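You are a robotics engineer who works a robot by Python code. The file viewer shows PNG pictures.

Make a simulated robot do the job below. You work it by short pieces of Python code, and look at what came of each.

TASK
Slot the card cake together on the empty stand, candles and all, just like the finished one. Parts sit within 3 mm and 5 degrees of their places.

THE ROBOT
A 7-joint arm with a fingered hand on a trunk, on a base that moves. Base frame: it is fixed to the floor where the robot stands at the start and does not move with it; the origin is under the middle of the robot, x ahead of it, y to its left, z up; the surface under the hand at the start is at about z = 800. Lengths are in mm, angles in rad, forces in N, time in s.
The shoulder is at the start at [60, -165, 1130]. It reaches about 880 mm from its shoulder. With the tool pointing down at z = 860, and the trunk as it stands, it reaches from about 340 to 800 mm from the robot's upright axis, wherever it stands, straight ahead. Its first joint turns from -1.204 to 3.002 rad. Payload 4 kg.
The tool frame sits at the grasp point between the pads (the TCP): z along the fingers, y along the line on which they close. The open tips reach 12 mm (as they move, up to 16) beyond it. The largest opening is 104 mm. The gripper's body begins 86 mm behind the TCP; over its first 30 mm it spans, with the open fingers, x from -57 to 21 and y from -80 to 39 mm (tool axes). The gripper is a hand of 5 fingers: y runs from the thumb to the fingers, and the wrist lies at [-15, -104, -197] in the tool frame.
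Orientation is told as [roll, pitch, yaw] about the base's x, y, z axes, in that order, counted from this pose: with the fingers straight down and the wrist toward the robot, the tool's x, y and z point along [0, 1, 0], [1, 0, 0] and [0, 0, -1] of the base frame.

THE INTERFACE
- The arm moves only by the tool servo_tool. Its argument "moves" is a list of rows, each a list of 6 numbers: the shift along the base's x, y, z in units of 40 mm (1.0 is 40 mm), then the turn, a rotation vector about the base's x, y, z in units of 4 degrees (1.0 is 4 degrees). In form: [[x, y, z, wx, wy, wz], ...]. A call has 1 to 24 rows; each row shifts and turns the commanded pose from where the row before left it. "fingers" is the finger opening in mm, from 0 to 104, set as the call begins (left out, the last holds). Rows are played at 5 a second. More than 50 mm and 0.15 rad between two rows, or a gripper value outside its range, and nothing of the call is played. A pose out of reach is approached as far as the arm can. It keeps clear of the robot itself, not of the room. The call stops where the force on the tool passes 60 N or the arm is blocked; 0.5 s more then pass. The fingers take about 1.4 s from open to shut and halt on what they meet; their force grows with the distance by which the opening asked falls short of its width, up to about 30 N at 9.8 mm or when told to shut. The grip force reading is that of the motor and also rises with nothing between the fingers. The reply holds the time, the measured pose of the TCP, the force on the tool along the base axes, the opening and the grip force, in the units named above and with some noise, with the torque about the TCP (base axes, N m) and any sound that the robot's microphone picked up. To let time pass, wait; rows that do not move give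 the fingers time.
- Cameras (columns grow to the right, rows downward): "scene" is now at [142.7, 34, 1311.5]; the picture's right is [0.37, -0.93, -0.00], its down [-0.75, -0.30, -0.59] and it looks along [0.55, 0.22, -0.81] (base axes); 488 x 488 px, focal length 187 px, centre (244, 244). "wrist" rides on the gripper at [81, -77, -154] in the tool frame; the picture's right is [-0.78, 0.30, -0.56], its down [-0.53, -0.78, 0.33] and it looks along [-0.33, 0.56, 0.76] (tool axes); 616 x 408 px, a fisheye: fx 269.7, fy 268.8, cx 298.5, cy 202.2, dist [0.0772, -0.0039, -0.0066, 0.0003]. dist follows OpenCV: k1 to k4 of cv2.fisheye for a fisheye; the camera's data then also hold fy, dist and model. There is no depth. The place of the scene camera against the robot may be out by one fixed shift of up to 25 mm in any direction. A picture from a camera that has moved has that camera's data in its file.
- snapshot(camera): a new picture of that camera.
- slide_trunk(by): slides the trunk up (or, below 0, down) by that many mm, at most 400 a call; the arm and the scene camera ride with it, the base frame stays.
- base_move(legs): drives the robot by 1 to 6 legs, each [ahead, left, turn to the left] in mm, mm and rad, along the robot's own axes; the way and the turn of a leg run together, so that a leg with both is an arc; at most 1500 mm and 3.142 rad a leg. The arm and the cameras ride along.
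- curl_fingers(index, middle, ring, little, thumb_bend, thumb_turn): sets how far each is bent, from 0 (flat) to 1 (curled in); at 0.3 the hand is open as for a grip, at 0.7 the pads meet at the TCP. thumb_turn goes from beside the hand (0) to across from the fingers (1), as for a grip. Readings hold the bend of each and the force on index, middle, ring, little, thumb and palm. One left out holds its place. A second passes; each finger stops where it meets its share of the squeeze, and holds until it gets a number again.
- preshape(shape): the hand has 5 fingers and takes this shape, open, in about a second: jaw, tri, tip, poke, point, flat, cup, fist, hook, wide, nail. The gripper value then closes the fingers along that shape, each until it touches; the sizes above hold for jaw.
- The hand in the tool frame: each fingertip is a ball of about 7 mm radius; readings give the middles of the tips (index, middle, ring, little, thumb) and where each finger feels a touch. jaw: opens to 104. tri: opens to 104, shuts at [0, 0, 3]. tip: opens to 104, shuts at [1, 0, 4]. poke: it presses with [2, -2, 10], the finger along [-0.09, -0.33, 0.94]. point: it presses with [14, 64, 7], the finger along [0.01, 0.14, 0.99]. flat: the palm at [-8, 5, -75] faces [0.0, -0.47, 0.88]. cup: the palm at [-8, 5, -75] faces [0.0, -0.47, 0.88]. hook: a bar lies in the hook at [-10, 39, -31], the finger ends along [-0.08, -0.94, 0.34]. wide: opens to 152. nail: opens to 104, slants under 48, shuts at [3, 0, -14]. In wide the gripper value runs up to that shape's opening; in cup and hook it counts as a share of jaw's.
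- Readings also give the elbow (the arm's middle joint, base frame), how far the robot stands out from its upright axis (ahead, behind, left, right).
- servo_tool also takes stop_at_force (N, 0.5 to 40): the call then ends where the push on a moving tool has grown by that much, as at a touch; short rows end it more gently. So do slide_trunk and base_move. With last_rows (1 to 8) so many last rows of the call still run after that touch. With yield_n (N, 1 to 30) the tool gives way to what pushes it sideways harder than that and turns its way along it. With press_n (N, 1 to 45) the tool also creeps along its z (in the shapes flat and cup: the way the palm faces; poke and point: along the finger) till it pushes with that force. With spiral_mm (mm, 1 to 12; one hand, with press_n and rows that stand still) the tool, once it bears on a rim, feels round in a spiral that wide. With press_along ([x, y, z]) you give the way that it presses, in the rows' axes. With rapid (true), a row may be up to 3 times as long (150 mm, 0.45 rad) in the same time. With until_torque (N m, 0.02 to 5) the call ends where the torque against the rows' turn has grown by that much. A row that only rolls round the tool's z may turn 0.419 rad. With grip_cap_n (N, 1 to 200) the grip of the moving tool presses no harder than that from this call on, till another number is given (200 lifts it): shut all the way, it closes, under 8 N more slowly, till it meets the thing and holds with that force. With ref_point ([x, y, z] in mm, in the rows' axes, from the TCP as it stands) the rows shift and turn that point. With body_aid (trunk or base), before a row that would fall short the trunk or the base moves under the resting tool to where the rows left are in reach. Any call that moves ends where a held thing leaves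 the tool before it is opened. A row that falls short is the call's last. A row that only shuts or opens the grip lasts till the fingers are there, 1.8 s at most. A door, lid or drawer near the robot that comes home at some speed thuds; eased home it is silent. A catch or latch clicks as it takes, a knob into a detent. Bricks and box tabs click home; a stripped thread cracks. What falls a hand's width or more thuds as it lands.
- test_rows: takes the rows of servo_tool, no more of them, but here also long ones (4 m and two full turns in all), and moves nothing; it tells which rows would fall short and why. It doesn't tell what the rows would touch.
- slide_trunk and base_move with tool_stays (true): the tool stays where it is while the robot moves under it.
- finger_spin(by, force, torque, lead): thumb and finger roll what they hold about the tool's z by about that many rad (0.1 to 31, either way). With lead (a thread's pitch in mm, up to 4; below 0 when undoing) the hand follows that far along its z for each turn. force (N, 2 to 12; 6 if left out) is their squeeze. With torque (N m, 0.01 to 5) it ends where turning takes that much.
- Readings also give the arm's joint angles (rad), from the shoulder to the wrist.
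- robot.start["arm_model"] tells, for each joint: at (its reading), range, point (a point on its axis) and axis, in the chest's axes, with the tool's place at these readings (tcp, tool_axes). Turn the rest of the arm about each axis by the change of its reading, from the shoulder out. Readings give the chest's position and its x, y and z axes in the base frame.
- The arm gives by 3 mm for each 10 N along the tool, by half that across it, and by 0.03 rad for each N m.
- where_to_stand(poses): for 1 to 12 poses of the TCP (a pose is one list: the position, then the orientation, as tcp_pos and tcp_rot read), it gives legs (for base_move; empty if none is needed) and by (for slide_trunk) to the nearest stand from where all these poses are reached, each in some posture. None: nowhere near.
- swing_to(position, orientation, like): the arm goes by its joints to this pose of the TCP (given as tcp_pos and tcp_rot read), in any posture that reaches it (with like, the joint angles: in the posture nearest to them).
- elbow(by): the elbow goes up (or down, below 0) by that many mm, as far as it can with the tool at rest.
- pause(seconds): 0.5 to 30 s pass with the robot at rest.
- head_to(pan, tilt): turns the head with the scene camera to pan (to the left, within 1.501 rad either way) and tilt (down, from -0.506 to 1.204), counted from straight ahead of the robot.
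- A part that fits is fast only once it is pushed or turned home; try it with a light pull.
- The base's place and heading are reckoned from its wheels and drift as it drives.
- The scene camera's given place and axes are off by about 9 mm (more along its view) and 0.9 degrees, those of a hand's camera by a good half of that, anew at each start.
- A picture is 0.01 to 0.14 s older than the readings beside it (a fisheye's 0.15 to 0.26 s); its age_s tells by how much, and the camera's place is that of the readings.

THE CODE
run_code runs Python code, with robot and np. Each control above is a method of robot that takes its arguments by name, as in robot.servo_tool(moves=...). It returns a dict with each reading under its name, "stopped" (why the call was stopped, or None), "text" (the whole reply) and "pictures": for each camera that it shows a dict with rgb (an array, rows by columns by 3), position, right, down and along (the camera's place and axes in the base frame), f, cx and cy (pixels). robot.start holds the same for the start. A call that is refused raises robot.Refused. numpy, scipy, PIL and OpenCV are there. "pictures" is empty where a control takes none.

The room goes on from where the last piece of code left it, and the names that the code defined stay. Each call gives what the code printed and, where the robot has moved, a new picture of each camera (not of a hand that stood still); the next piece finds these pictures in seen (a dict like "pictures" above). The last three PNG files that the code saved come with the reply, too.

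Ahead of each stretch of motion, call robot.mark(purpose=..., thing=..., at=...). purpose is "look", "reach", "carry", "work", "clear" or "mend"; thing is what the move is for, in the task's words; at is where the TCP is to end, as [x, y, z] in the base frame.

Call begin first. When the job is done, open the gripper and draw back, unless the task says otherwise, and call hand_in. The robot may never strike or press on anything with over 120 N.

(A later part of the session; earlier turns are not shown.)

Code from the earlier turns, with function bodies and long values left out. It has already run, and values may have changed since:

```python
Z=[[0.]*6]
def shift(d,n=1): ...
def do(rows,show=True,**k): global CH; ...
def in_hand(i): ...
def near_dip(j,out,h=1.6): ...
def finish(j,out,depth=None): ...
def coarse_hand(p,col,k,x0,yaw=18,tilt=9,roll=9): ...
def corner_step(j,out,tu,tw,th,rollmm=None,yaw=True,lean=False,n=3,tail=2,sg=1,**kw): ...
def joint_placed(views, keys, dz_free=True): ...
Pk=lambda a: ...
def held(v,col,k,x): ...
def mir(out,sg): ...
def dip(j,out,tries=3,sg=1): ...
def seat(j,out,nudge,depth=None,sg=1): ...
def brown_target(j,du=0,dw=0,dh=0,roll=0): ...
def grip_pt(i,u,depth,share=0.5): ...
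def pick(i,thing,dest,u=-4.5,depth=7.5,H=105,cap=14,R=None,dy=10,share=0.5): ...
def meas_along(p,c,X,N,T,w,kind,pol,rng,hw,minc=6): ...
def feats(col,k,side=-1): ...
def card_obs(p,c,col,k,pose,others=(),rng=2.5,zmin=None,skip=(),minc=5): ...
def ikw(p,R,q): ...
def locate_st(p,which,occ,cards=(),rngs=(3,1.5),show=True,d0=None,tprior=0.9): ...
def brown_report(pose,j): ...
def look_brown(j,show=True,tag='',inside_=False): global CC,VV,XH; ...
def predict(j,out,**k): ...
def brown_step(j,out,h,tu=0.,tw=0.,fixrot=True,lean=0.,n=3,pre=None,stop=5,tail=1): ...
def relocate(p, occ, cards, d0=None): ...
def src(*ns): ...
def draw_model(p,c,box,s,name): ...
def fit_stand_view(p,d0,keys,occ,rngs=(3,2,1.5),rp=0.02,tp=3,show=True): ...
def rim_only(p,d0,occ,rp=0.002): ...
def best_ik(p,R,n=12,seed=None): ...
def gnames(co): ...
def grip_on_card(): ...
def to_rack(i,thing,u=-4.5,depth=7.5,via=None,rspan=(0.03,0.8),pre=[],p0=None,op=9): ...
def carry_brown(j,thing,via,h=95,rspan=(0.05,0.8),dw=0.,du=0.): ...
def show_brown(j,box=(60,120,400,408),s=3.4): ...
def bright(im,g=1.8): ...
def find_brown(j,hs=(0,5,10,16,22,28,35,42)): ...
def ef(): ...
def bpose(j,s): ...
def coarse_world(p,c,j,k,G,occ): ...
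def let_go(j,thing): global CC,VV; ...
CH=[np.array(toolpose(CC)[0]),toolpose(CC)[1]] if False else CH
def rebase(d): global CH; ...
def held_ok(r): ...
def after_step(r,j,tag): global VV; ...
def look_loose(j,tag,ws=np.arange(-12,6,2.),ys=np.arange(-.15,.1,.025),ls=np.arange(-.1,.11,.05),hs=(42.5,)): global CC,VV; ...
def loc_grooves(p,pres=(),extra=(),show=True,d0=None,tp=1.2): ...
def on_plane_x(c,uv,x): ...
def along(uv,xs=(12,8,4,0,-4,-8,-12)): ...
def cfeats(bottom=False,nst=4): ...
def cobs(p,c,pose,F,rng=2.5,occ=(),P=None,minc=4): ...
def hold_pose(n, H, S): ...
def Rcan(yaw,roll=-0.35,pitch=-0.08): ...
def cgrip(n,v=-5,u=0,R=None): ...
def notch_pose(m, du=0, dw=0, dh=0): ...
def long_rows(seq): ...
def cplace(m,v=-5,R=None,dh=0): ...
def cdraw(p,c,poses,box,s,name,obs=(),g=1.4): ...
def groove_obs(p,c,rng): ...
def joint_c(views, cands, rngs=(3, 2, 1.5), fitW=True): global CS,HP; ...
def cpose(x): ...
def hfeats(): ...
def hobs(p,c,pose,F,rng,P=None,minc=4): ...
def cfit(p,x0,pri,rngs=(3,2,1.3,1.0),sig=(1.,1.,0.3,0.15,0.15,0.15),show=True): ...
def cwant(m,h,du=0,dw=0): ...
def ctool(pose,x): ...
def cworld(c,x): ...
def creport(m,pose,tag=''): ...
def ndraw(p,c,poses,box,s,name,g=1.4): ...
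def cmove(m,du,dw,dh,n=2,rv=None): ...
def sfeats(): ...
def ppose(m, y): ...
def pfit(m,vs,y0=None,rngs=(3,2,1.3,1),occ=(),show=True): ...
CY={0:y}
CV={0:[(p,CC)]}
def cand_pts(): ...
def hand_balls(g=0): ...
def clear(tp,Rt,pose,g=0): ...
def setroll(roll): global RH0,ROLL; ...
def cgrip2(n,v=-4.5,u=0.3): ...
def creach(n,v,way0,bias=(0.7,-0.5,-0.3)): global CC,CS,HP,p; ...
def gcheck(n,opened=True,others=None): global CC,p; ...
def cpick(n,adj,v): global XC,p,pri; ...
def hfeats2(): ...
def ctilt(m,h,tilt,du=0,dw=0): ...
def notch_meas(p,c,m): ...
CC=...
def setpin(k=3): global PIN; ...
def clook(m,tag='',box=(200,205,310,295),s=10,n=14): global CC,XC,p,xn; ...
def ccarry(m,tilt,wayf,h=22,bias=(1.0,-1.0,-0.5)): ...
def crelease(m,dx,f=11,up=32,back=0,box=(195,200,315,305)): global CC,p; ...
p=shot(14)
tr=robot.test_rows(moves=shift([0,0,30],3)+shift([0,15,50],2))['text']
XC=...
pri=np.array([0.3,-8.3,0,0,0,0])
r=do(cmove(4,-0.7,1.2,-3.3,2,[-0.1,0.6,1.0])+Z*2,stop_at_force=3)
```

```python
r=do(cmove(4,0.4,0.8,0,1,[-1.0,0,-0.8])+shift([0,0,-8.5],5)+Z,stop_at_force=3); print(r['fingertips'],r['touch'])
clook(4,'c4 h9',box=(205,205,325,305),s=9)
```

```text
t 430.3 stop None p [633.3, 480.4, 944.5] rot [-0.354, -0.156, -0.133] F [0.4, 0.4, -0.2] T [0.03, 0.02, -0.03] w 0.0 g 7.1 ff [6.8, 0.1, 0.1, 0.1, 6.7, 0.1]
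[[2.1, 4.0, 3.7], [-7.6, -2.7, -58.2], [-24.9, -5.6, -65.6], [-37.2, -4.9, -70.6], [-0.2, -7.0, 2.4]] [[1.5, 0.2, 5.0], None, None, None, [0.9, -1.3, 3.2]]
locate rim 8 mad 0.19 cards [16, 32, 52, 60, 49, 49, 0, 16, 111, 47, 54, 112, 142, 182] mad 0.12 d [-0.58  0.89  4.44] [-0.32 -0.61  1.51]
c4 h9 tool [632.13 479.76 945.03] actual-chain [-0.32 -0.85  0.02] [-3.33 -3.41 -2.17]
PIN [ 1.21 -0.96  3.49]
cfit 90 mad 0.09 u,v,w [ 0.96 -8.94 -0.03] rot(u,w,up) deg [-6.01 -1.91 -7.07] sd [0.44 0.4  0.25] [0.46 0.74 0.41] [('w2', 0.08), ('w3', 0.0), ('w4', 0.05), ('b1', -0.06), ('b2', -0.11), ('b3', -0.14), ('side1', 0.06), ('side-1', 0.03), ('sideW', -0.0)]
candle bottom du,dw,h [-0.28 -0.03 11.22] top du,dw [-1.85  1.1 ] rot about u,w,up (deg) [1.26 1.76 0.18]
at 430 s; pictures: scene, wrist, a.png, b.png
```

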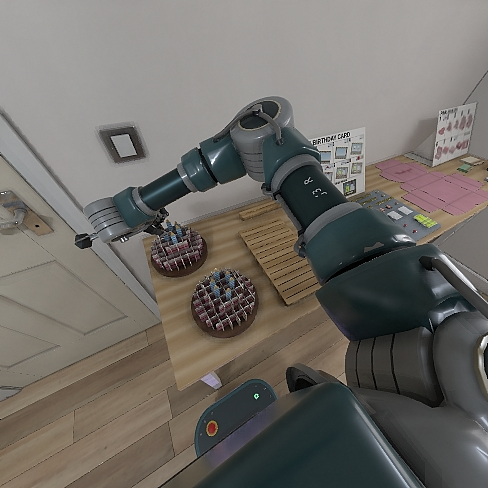

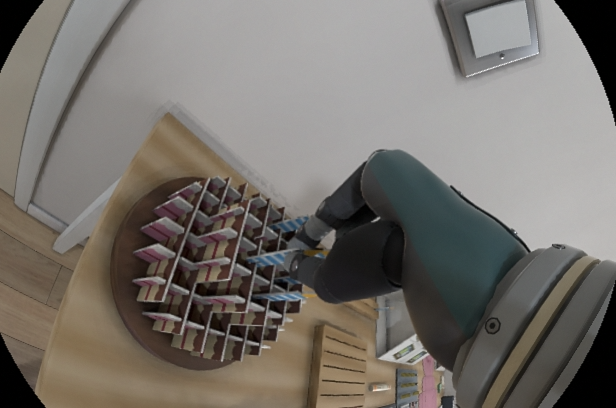

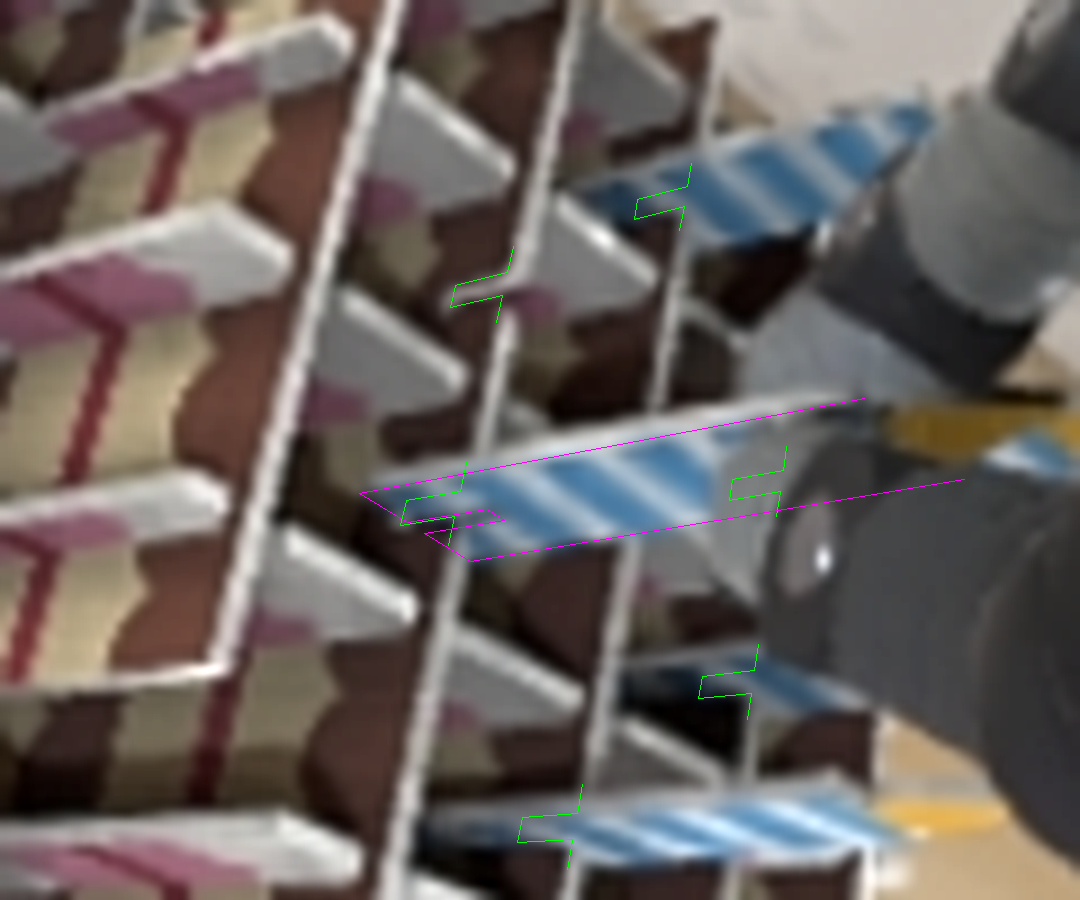

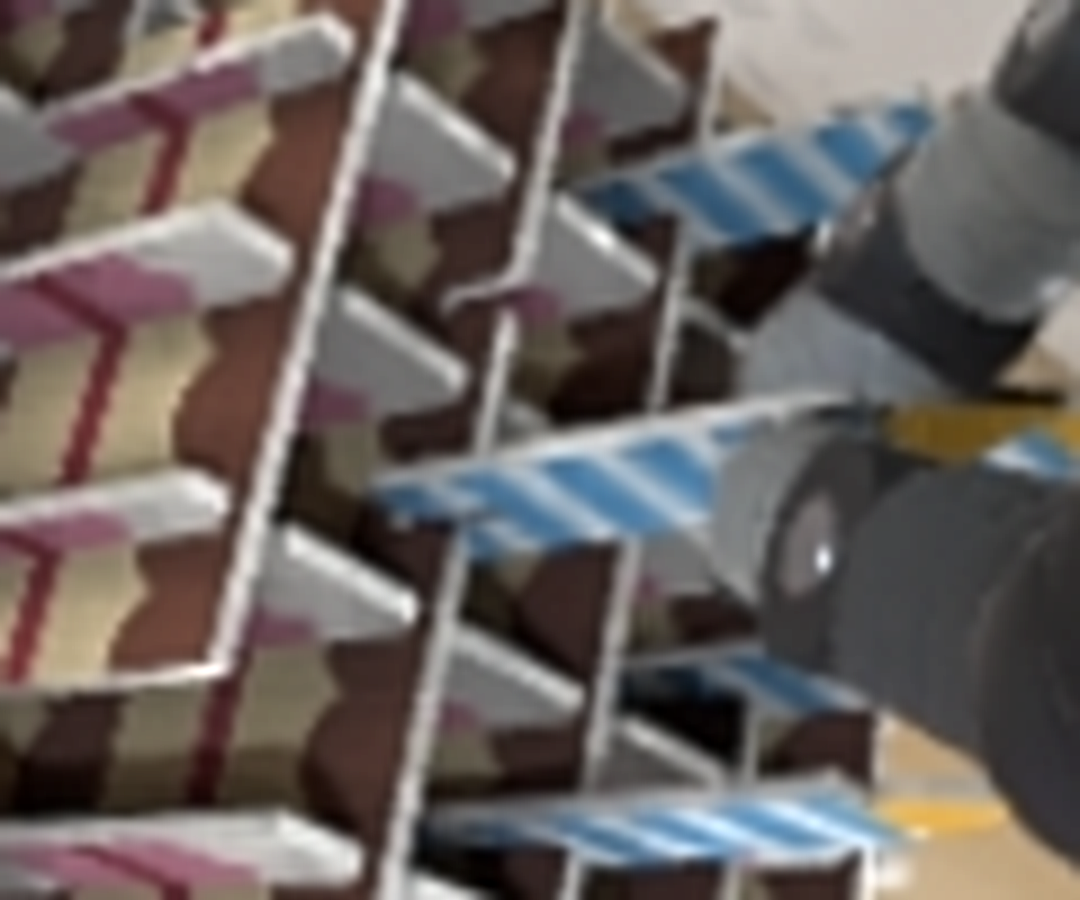

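```python
r=do(cmove(4,0.1,0.1,-2,1,[-0.8,-0.9,0])+shift([0,0,-8.5],5)+Z,stop_at_force=3); print(r['fingertips'],r['touch'])
clook(4,'c4 h1',box=(205,205,325,305),s=9)
```

```text
t 431.9 stop None p [630.3, 480.4, 934.8] rot [-0.367, -0.168, -0.131] F [-1.2, 0.4, -1.0] T [0.01, 0.0, -0.02] w 0.0 g 6.9 ff [6.7, 0.0, 0.1, 0.0, 6.9, 0.0]
[[2.1, 4.0, 3.7], [-7.6, -2.7, -58.2], [-24.9, -5.6, -65.6], [-37.2, -4.9, -70.6], [-0.2, -7.0, 2.4]] [[1.0, -0.5, 4.4], None, None, None, [0.7, -1.6, 3.6]]
locate rim 8 mad 0.14 cards [14, 28, 47, 52, 46, 44, 0, 13, 108, 40, 48, 95, 130, 175] mad 0.13 d [-0.59  0.32  4.49] [ 0.21 -0.47  0.74]
c4 h1 tool [631.83 480.14 934.41] actual-chain [-0.1  -1.3  -0.11] [-1.43  2.48 -2.3 ]
PIN [ 1.07 -0.94  3.64]
cfit 84 mad 0.10 u,v,w [ 0.78 -8.76 -0.07] rot(u,w,up) deg [-6.18 -1.44 -7.1 ] sd [0.44 0.41 0.25] [0.51 0.82 0.46] [('w2', 0.08), ('w3', 0.04), ('w4', -0.16), ('b1', -0.12), ('b2', -0.05), ('b3', -0.3), ('side1', 0.01), ('side-1', 0.14), ('sideW', 0.02)]
candle bottom du,dw,h [-0.89 -0.07  0.33] top du,dw [-1.33  0.83] rot about u,w,up (deg) [1.   0.49 0.18]
at 432 s; pictures: scene, wrist, a.png, b.png
```

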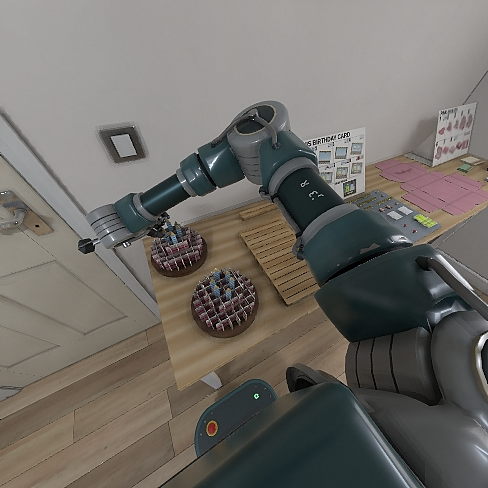

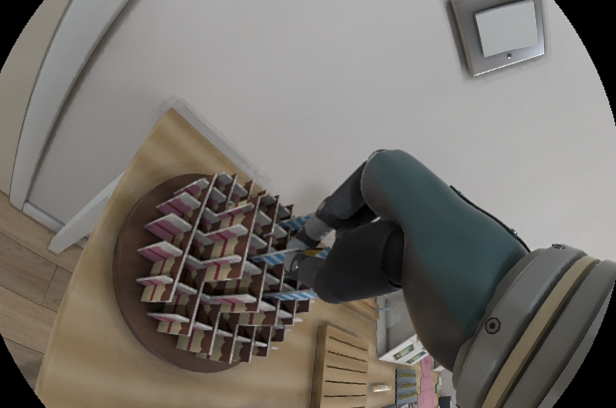

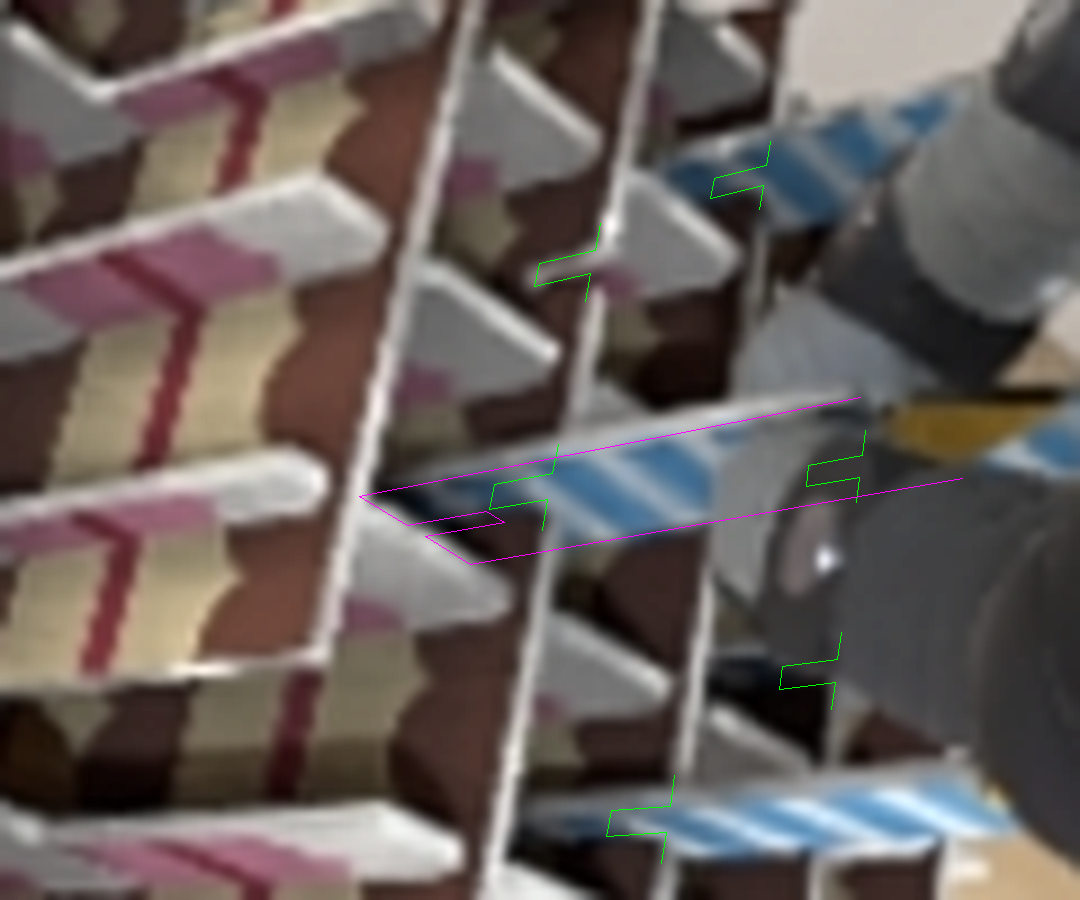

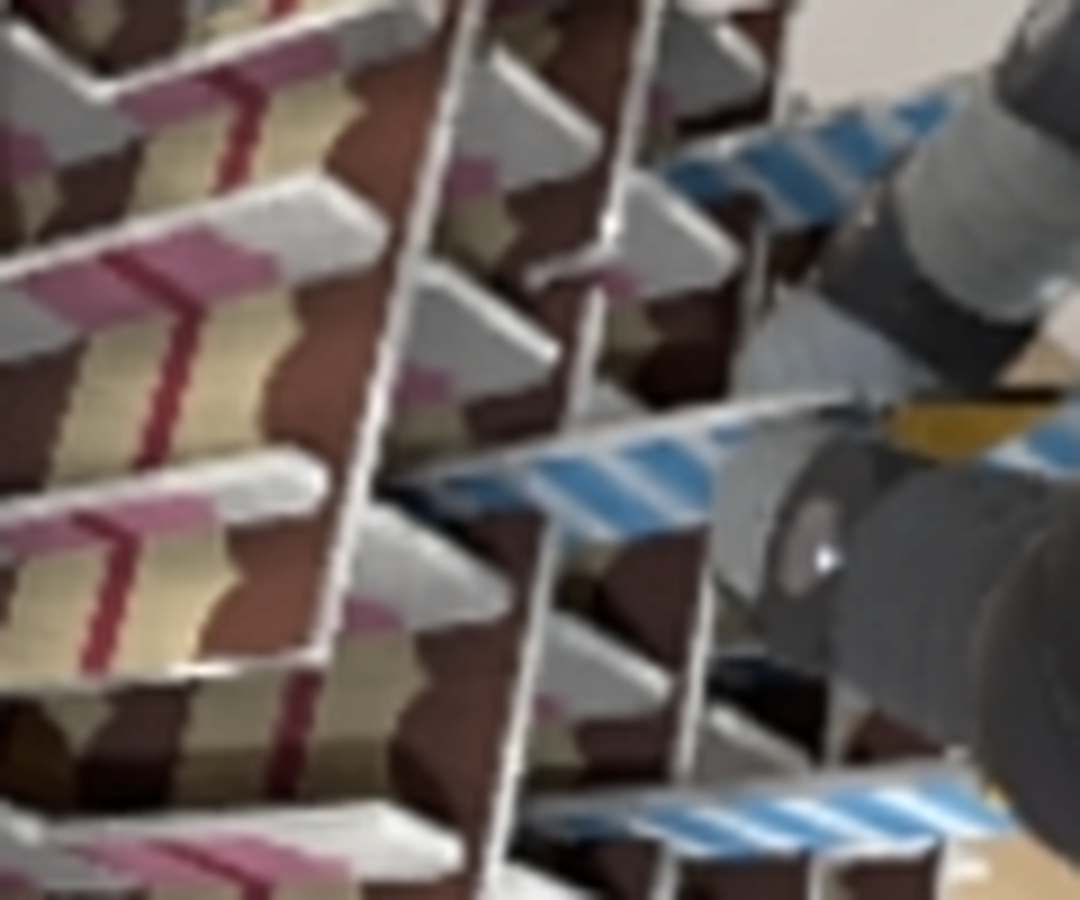

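```python
crelease(4,-0.3,up=36,box=(195,200,315,320))
for j in (2,3): y,_=pfit(j,[(p,CC)],CY[j])
```

```text
t 434.3 stop None p [631.7, 481.7, 968.0] rot [-0.366, -0.168, -0.13] F [0.0, 0.0, -0.6] T [0.0, -0.01, 0.03] w 12.0 g 0.1 ff [0.1, 0.0, 0.0, 0.0, 0.1, 0.0]
[[1.8, 12.7, 2.9], [-9.0, -3.3, -47.0], [-25.3, -7.6, -55.3], [-35.8, -9.6, -61.8], [0.4, -14.2, 3.6]]
locate rim 8 mad 0.11 cards [14, 34, 61, 60, 56, 49, 0, 12, 113, 53, 80, 119, 145, 186] mad 0.11 d [0.11 0.61 4.38] [-0.02  0.72  0.05]
c4 released tool [631.67 481.27 968.68] actual-chain [ 0.04 -0.18 -1.84] [-2.18  0.88 -1.22]
candle 4 115 mad 0.07 du,dw,h [-0.13 -0.05 -0.26] rot u,w,up deg [ 0.06 -0.3   1.09] sd [0.3  0.19 0.45] [0.27 0.64 0.43]
candle 2 105 mad 0.09 du,dw,h [-0.09 -0.14 -0.61] rot u,w,up deg [0.23 0.47 2.1 ] sd [0.33 0.15 0.53] [0.26 1.06 0.43]
candle 3 119 mad 0.09 du,dw,h [-0.03  0.14 -0.82] rot u,w,up deg [ 0.08  0.58 -0.2 ] sd [0.29 0.23 0.35] [0.36 0.63 0.56]
at 434 s; pictures: scene, wrist, a.png, b.png
```

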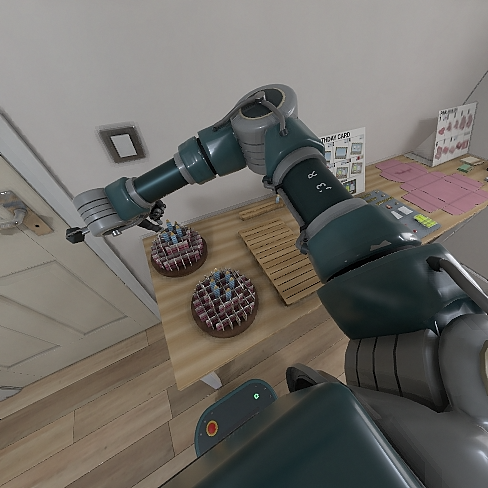

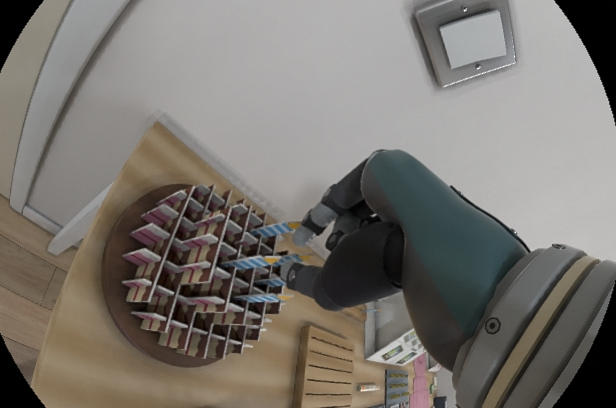

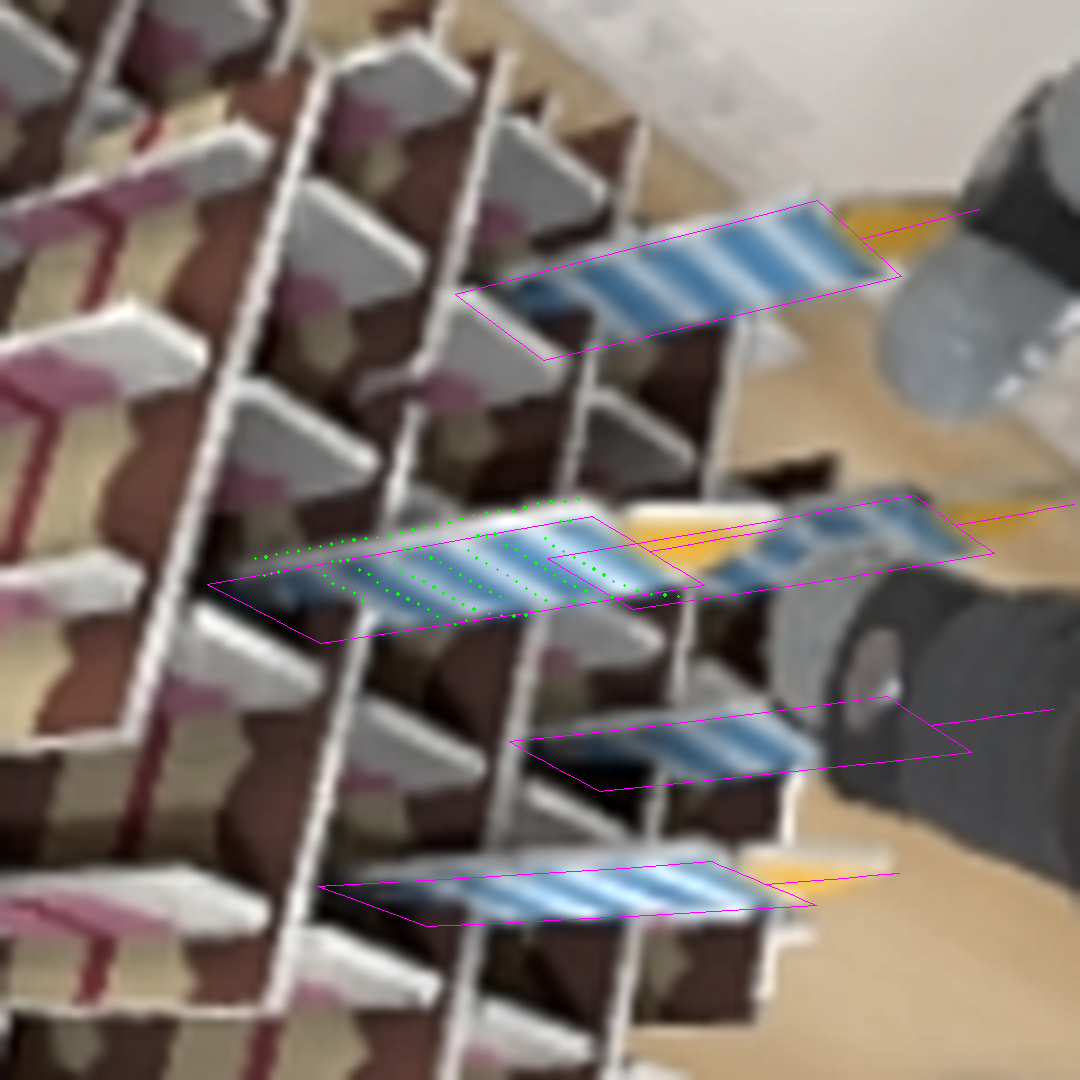

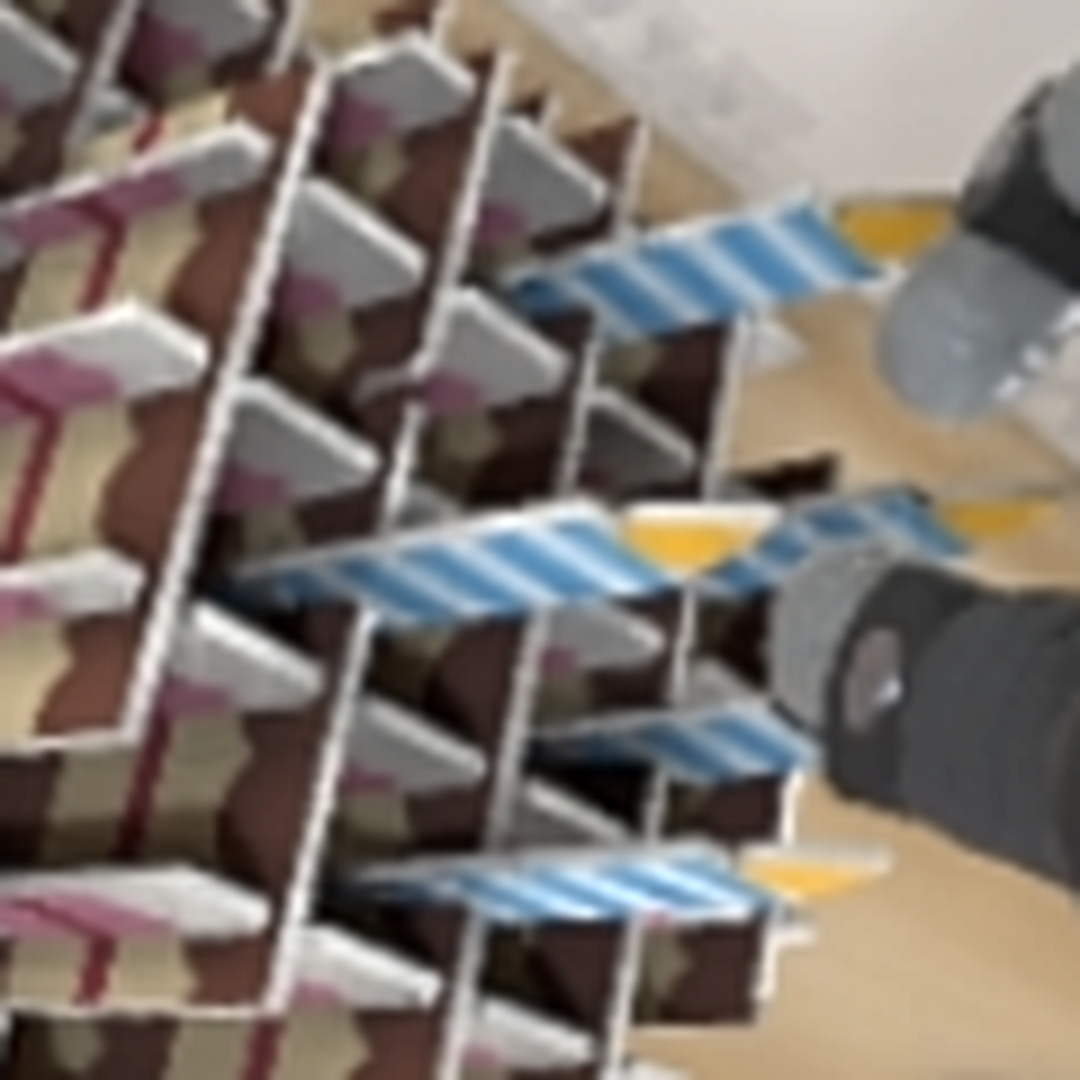

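```python
PIN=np.array([1.0,-0.6,3.4]); setroll(-0.65)
P_,R_=cgrip2(5,-3.5); Q_,Rq=ctool(cwant(5,0),np.array([0,-3.5,0,np.radians(-3),0,np.radians(-6)]))
seq=[(CH[0]+[0,-30,25],CH[1]),(P_+[0,95,62],R_),(P_,R_),(P_+[0,0,35],R_),(P_+[0,20,90],R_),(Q_+[0,-60,85],Rq),(Q_+[0,0,75],Rq),(Q_,Rq),(Q_+[0,0,40],Rq)]
tr=robot.test_rows(moves=long_rows(seq))['text']; print(tr[:200])
if tr.startswith('every'): e=creach(5,-3.5,[CH[0]+[2,-12,24],CH[0]+[15,-120,22]],bias=(-0.3,-1.3,-0.6))
```

```text
every row is in reach
fingertips at the last pose, as now bent (base frame): [[666.0, 478.0, 975.0], [647.0, 503.0, 1020.0], [640.0, 496.0, 1035.0], [636.0, 491.0, 1047.0], [639.0, 480.0, 974.0]]
18 every row is in reach
fingertips at the last pose, as now be
t 438.8 stop None p [709.4, -33.1, 856.6] rot [-0.656, -0.073, 0.023] F [-0.1, -0.2, -0.6] T [-0.01, -0.02, -0.01] w 13.4 g 0.0 ff [0.0, 0.1, 0.1, 0.1, 0.0, 0.0]
[[1.8, 12.7, 2.9], [-9.0, -3.3, -47.0], [-25.3, -7.6, -55.3], [-35.8, -9.6, -61.8], [0.3, -15.9, 3.4]] [1.564, 0.876, -2.21, 1.031, -2.452, 0.564, -2.368]
161 d [1.02 0.72 0.52] [-0.5  -1.18  1.22] grooves 25 [(0, 63, 0.06), (1, 63, 0.08), (2, 62, 0.07)]
200 d [0.59 0.44 2.7 ] [-0.35  1.22  0.93] grooves 3 [(5, 61, 0.19)]
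dH [-0.11  0.08  0.04] du [ 0.03  0.06  0.09  0.    0.   -0.18] lean [-0.62  1.7   4.3   0.    0.   -5.15] W 7.617431788933395
c5 tool [708.77 -31.9  856.25] actual-chain [-0.24 -1.21 -1.75] [ 1.25 -4.19 -2.26]
pinch in candle frame u,w,v [ 0.48  0.4  -4.69]
at 439 s; pictures: scene, wrist, a.png
```

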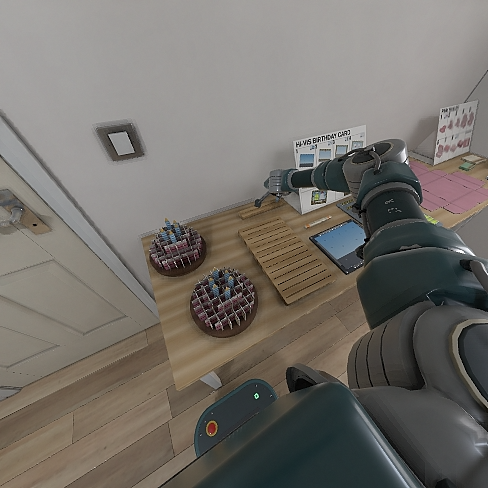

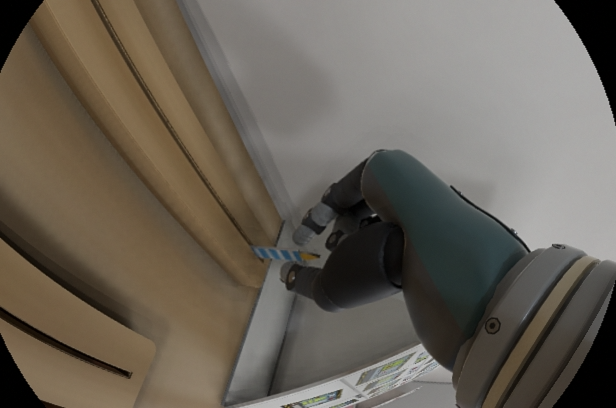

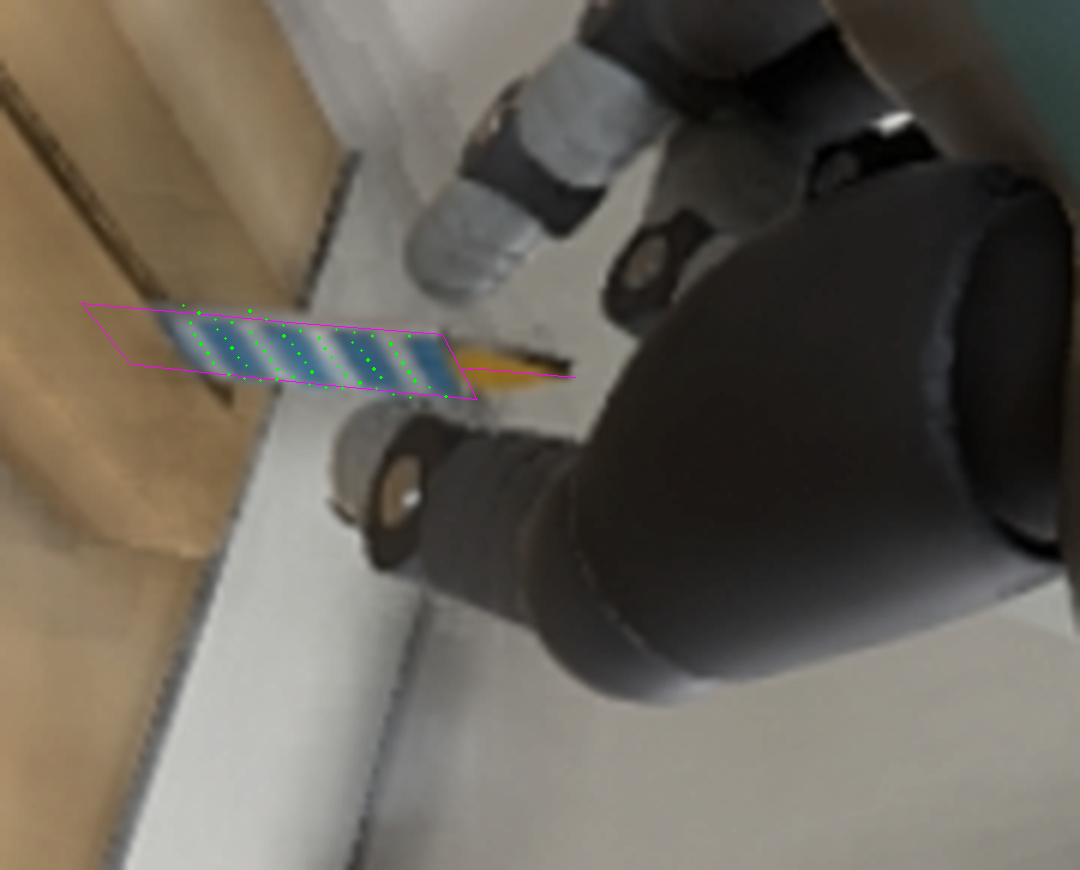

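```python
tr=robot.test_rows(moves=shift([0,0,30],3)+shift([0,15,50],2))['text']; print(tr[:80])
if tr.startswith('every'):
    cpick(5,[-0.3,-0.2,0.8],-4.0); setpin(); XC,ob,cov=cfit(p,XC,pri)
```

```text
every row is in reach
fingertips at the last pose, as now bent (base frame): [[7
t 440.7 stop None p [709.8, -31.7, 856.2] rot [-0.656, -0.073, 0.023] F [0.9, -0.6, 0.4] T [-0.01, -0.01, -0.01] w 1.5 g 7.5 ff [5.3, 0.1, 0.0, 0.1, 5.2, 0.0]
   mean force [0.68, -0.26, 0.14]
[[1.1, 5.7, 3.8], [-8.8, -3.3, -57.5], [-25.2, -6.9, -63.0], [-35.6, -6.1, -68.6], [-0.1, -5.7, 1.6]] [[0.0, 0.6, 3.0], None, None, None, [0.6, -0.6, 2.7]]
t 442.4 stop None p [708.0, -31.8, 882.9] rot [-0.656, -0.073, 0.023] F [0.3, 0.6, 0.0] T [-0.01, 0.0, 0.01] w 0.7 g 7.0 ff [5.6, 0.0, 0.0, 0.0, 5.7, 0.0]
[[1.1, 5.0, 2.8], [-8.7, -2.1, -57.9], [-25.8, -4.2, -65.5], [-36.9, -4.7, -70.0], [-0.1, -5.7, 1.6]] [[0.7, 1.4, 2.7], None, None, None, [-0.2, -1.1, 3.0]]
cfit 86 mad 0.09 u,v,w [-0.95 -5.28 -0.2 ] rot(u,w,up) deg [-5.01 -0.79 -4.74] sd [0.51 0.27 0.25] [0.38 0.71 0.48] [('w2', 0.01), ('w3', -0.02), ('w4', 0.1), ('b1', -0.07), ('b2', -0.0), ('b3', 0.01), ('side1', -0.11), ('side-1', -0.06), ('sideW', 0.11), ('w1', -0.03)]
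PIN [0.5  0.06 2.61]
cfit 87 mad 0.10 u,v,w [-0.43 -4.05  0.01] rot(u,w,up) deg [-5.25 -0.97 -4.78] sd [0.51 0.27 0.25] [0.38 0.7  0.47] [('w2', 0.02), ('w3', -0.03), ('w4', 0.09), ('b1', -0.06), ('b2', 0.01), ('b3', 0.0), ('side1', -0.1), ('side-1', -0.08), ('sideW', 0.11), ('w1', -0.03)]
at 442 s; pictures: scene, wrist, a.png
```

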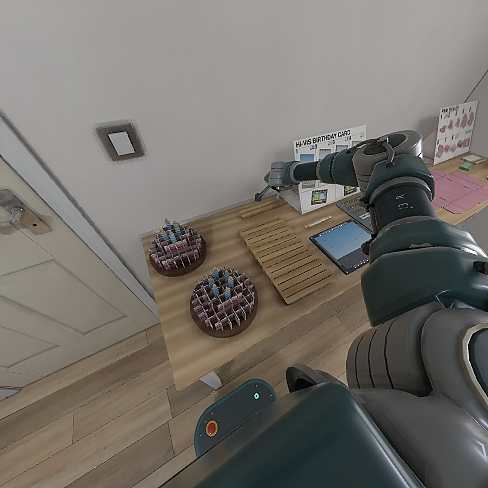

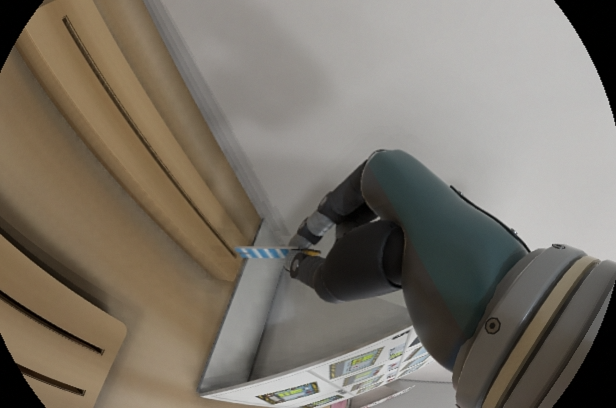

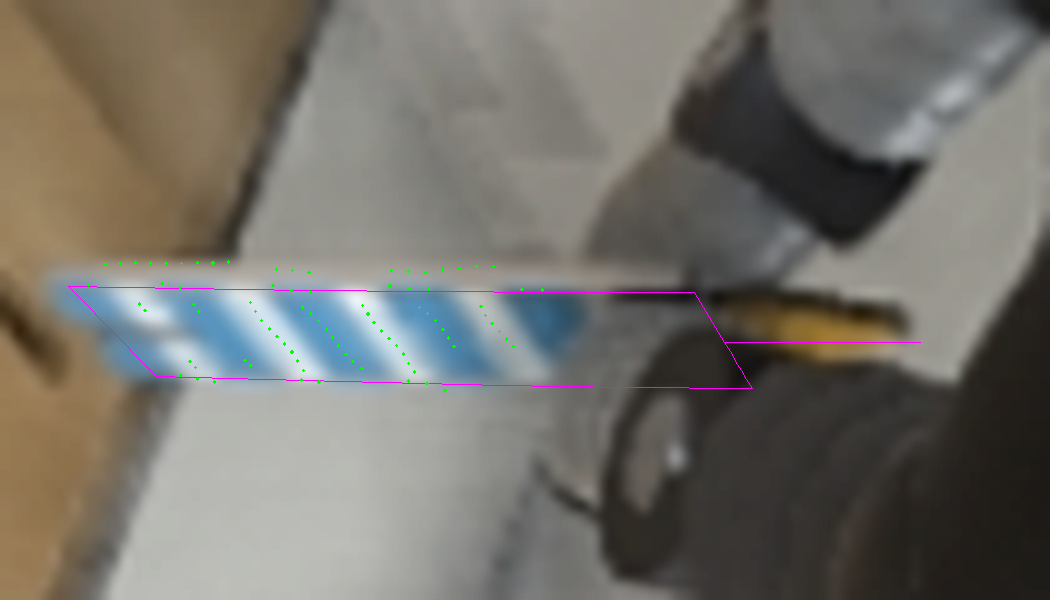

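```python
TGT=(-0.2,0.0)
for h in (8,5,3,0): print(h,[(tl,round(float(clear(*ctool(ctilt(5,h,tl,*TGT),XC),ppose(4,CY[4]))),1),round(float(clear(*ctool(ctilt(5,h,tl,*TGT),XC),ppose(4,CY[4]),4)),1)) for tl in (2,3,4)])
ccarry(5,3,lambda Q:[CH[0]+[-2,15,55],[675,220,1020],[Q[0],420,1026],[Q[0],Q[1]+6,1019],Q+[0,3,25]],h=23,bias=(-0.3,0,-1.8))
```

```text
8 [(2, 1.8, 0.4), (3, 2.4, 1.1), (4, 3.1, 1.8)]
5 [(2, 0.7, -0.5), (3, 1.5, 0.2), (4, 2.2, 0.9)]
3 [(2, 0.2, -1.0), (3, 0.9, -0.3), (4, 1.6, 0.4)]
0 [(2, -0.3, -1.4), (3, 0.4, -0.8), (4, 1.0, -0.1)]
21 every row is in reach
 [654.95 480.19 961.99] [-0.67 -0.1  -0.07] clearances [10.11 20.54  7.91]
t 446.6 stop None p [654.4, 479.7, 961.8] rot [-0.673, -0.106, -0.07] F [0.0, 0.9, -0.4] T [0.01, 0.0, 0.02] w 0.0 g 7.4 ff [5.4, 0.1, 0.0, 0.1, 5.6, 0.1]
   mean force [0.27, 0.11, 0.15]
[[1.1, 5.0, 2.8], [-8.7, -2.1, -57.9], [-25.8, -4.2, -65.5], [-36.9, -4.7, -70.0], [0.6, -7.7, 3.6]] [[-0.2, 2.0, 3.0], None, None, None, [0.9, -1.1, 3.6]]
locate rim 9 mad 0.07 cards [9, 22, 38, 44, 36, 0, 22, 4, 124, 34, 47, 98, 143, 191] mad 0.12 d [0.27 1.31 3.26] [-0.77 -0.51 -0.05]
c5 above tool [654.37 479.46 961.32] actual-chain [-0.58 -0.73 -0.67] [-4.59 -3.76  6.5 ]
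PIN [ 0.58 -0.18  3.1 ]
cfit 91 mad 0.10 u,v,w [-1.34 -4.43 -0.2 ] rot(u,w,up) deg [-5.06 -1.97 -6.65] sd [0.55 0.28 0.25] [0.42 0.81 0.5 ] [('w2', 0.03), ('w3', 0.11), ('w4', 0.1), ('b1', 0.0), ('b2', -0.09), ('b3', -0.14), ('side1', 0.04), ('side-1', -0.02), ('sideW', -0.07), ('w1', -0.01)]
candle bottom du,dw,h [ 0.31 -0.51 24.08] top du,dw [-0.31  1.9 ] rot about u,w,up (deg) [2.69 0.75 2.09]
at 447 s; pictures: scene, wrist, a.png, b.png
```

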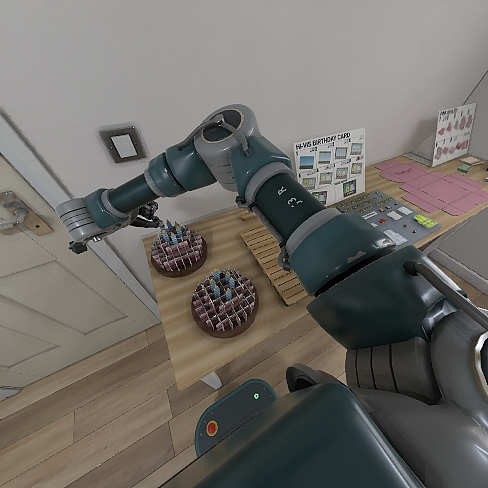

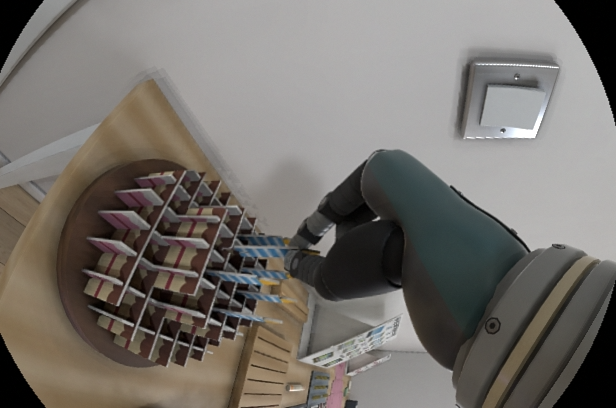

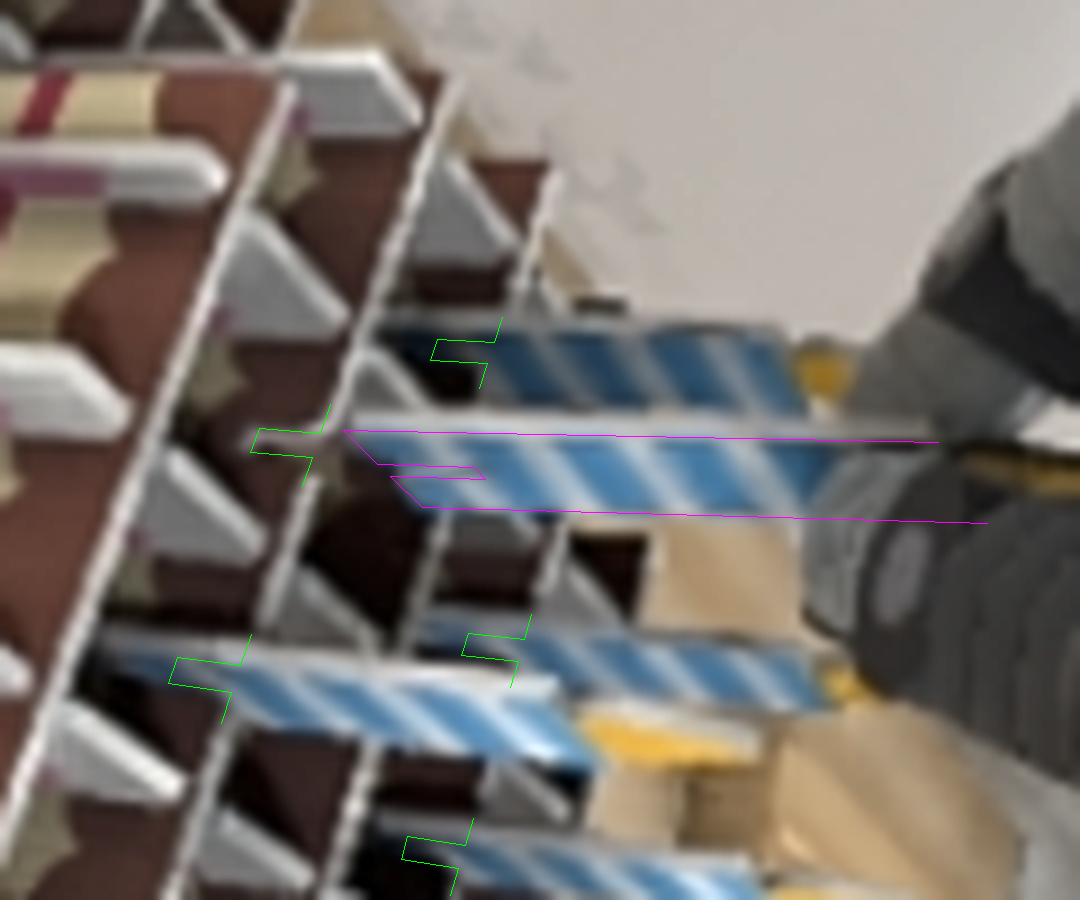

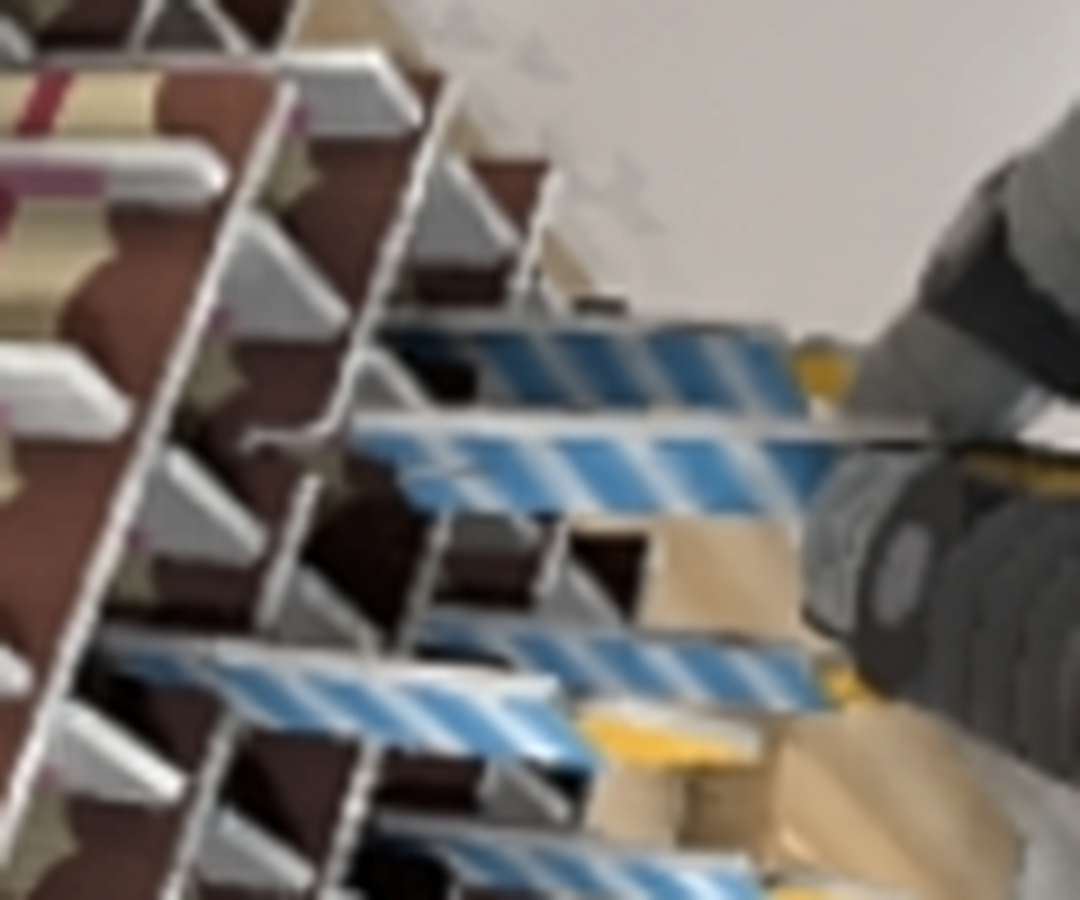

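```python
CV[4].append((p,CC)); CY[4],_=pfit(4,CV[4],CY[4])
r=do(cmove(5,-0.4,0.3,-5.6,2,[0.3,-0.5,-1.8])+Z*2,stop_at_force=3); print(r['fingertips'],r['touch'])
clook(5,'c5 h18',box=(200,205,320,305),s=9)
```

```text
candle 4 225 mad 0.10 du,dw,h [-0.29  0.02 -0.4 ] rot u,w,up deg [ 0.01 -0.56  0.91] sd [0.23 0.11 0.23] [0.17 0.49 0.3 ]
t 448.4 stop None p [655.1, 478.6, 955.1] rot [-0.681, -0.1, -0.103] F [0.3, 0.0, -0.3] T [0.02, 0.0, -0.02] w 0.0 g 6.9 ff [5.5, 0.0, 0.0, 0.0, 5.5, 0.0]
   mean force [0.03, -0.17, -0.07]
[[1.1, 5.0, 2.8], [-8.7, -2.1, -57.9], [-25.8, -4.2, -65.5], [-36.9, -4.7, -70.0], [0.6, -7.7, 3.6]] [[1.8, 1.1, 2.9], None, None, None, [1.3, -0.9, 3.8]]
locate rim 8 mad 0.12 cards [9, 18, 35, 42, 35, 0, 22, 4, 124, 26, 51, 84, 136, 197] mad 0.13 d [-0.08  1.15  4.03] [-0.29  0.1   0.13]
c5 h18 tool [654.34 479.35 954.71] actual-chain [-1.16 -0.78 -1.68] [-0.8  -2.17  5.19]
PIN [ 0.86 -0.16  3.21]
cfit 97 mad 0.11 u,v,w [-0.97 -4.63 -0.16] rot(u,w,up) deg [-5.14 -2.13 -6.44] sd [0.55 0.27 0.25] [0.37 0.72 0.37] [('w2', 0.12), ('w3', 0.03), ('w4', 0.11), ('b1', -0.04), ('b2', -0.16), ('b3', 0.01), ('side1', 0.01), ('side-1', 0.02), ('sideW', 0.01), ('w1', -0.02)]
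candle bottom du,dw,h [-0.06 -0.88 17.42] top du,dw [-0.67  1.92] rot about u,w,up (deg) [ 3.14  0.68 -0.  ]
at 448 s; pictures: scene, wrist, a.png, b.png
```

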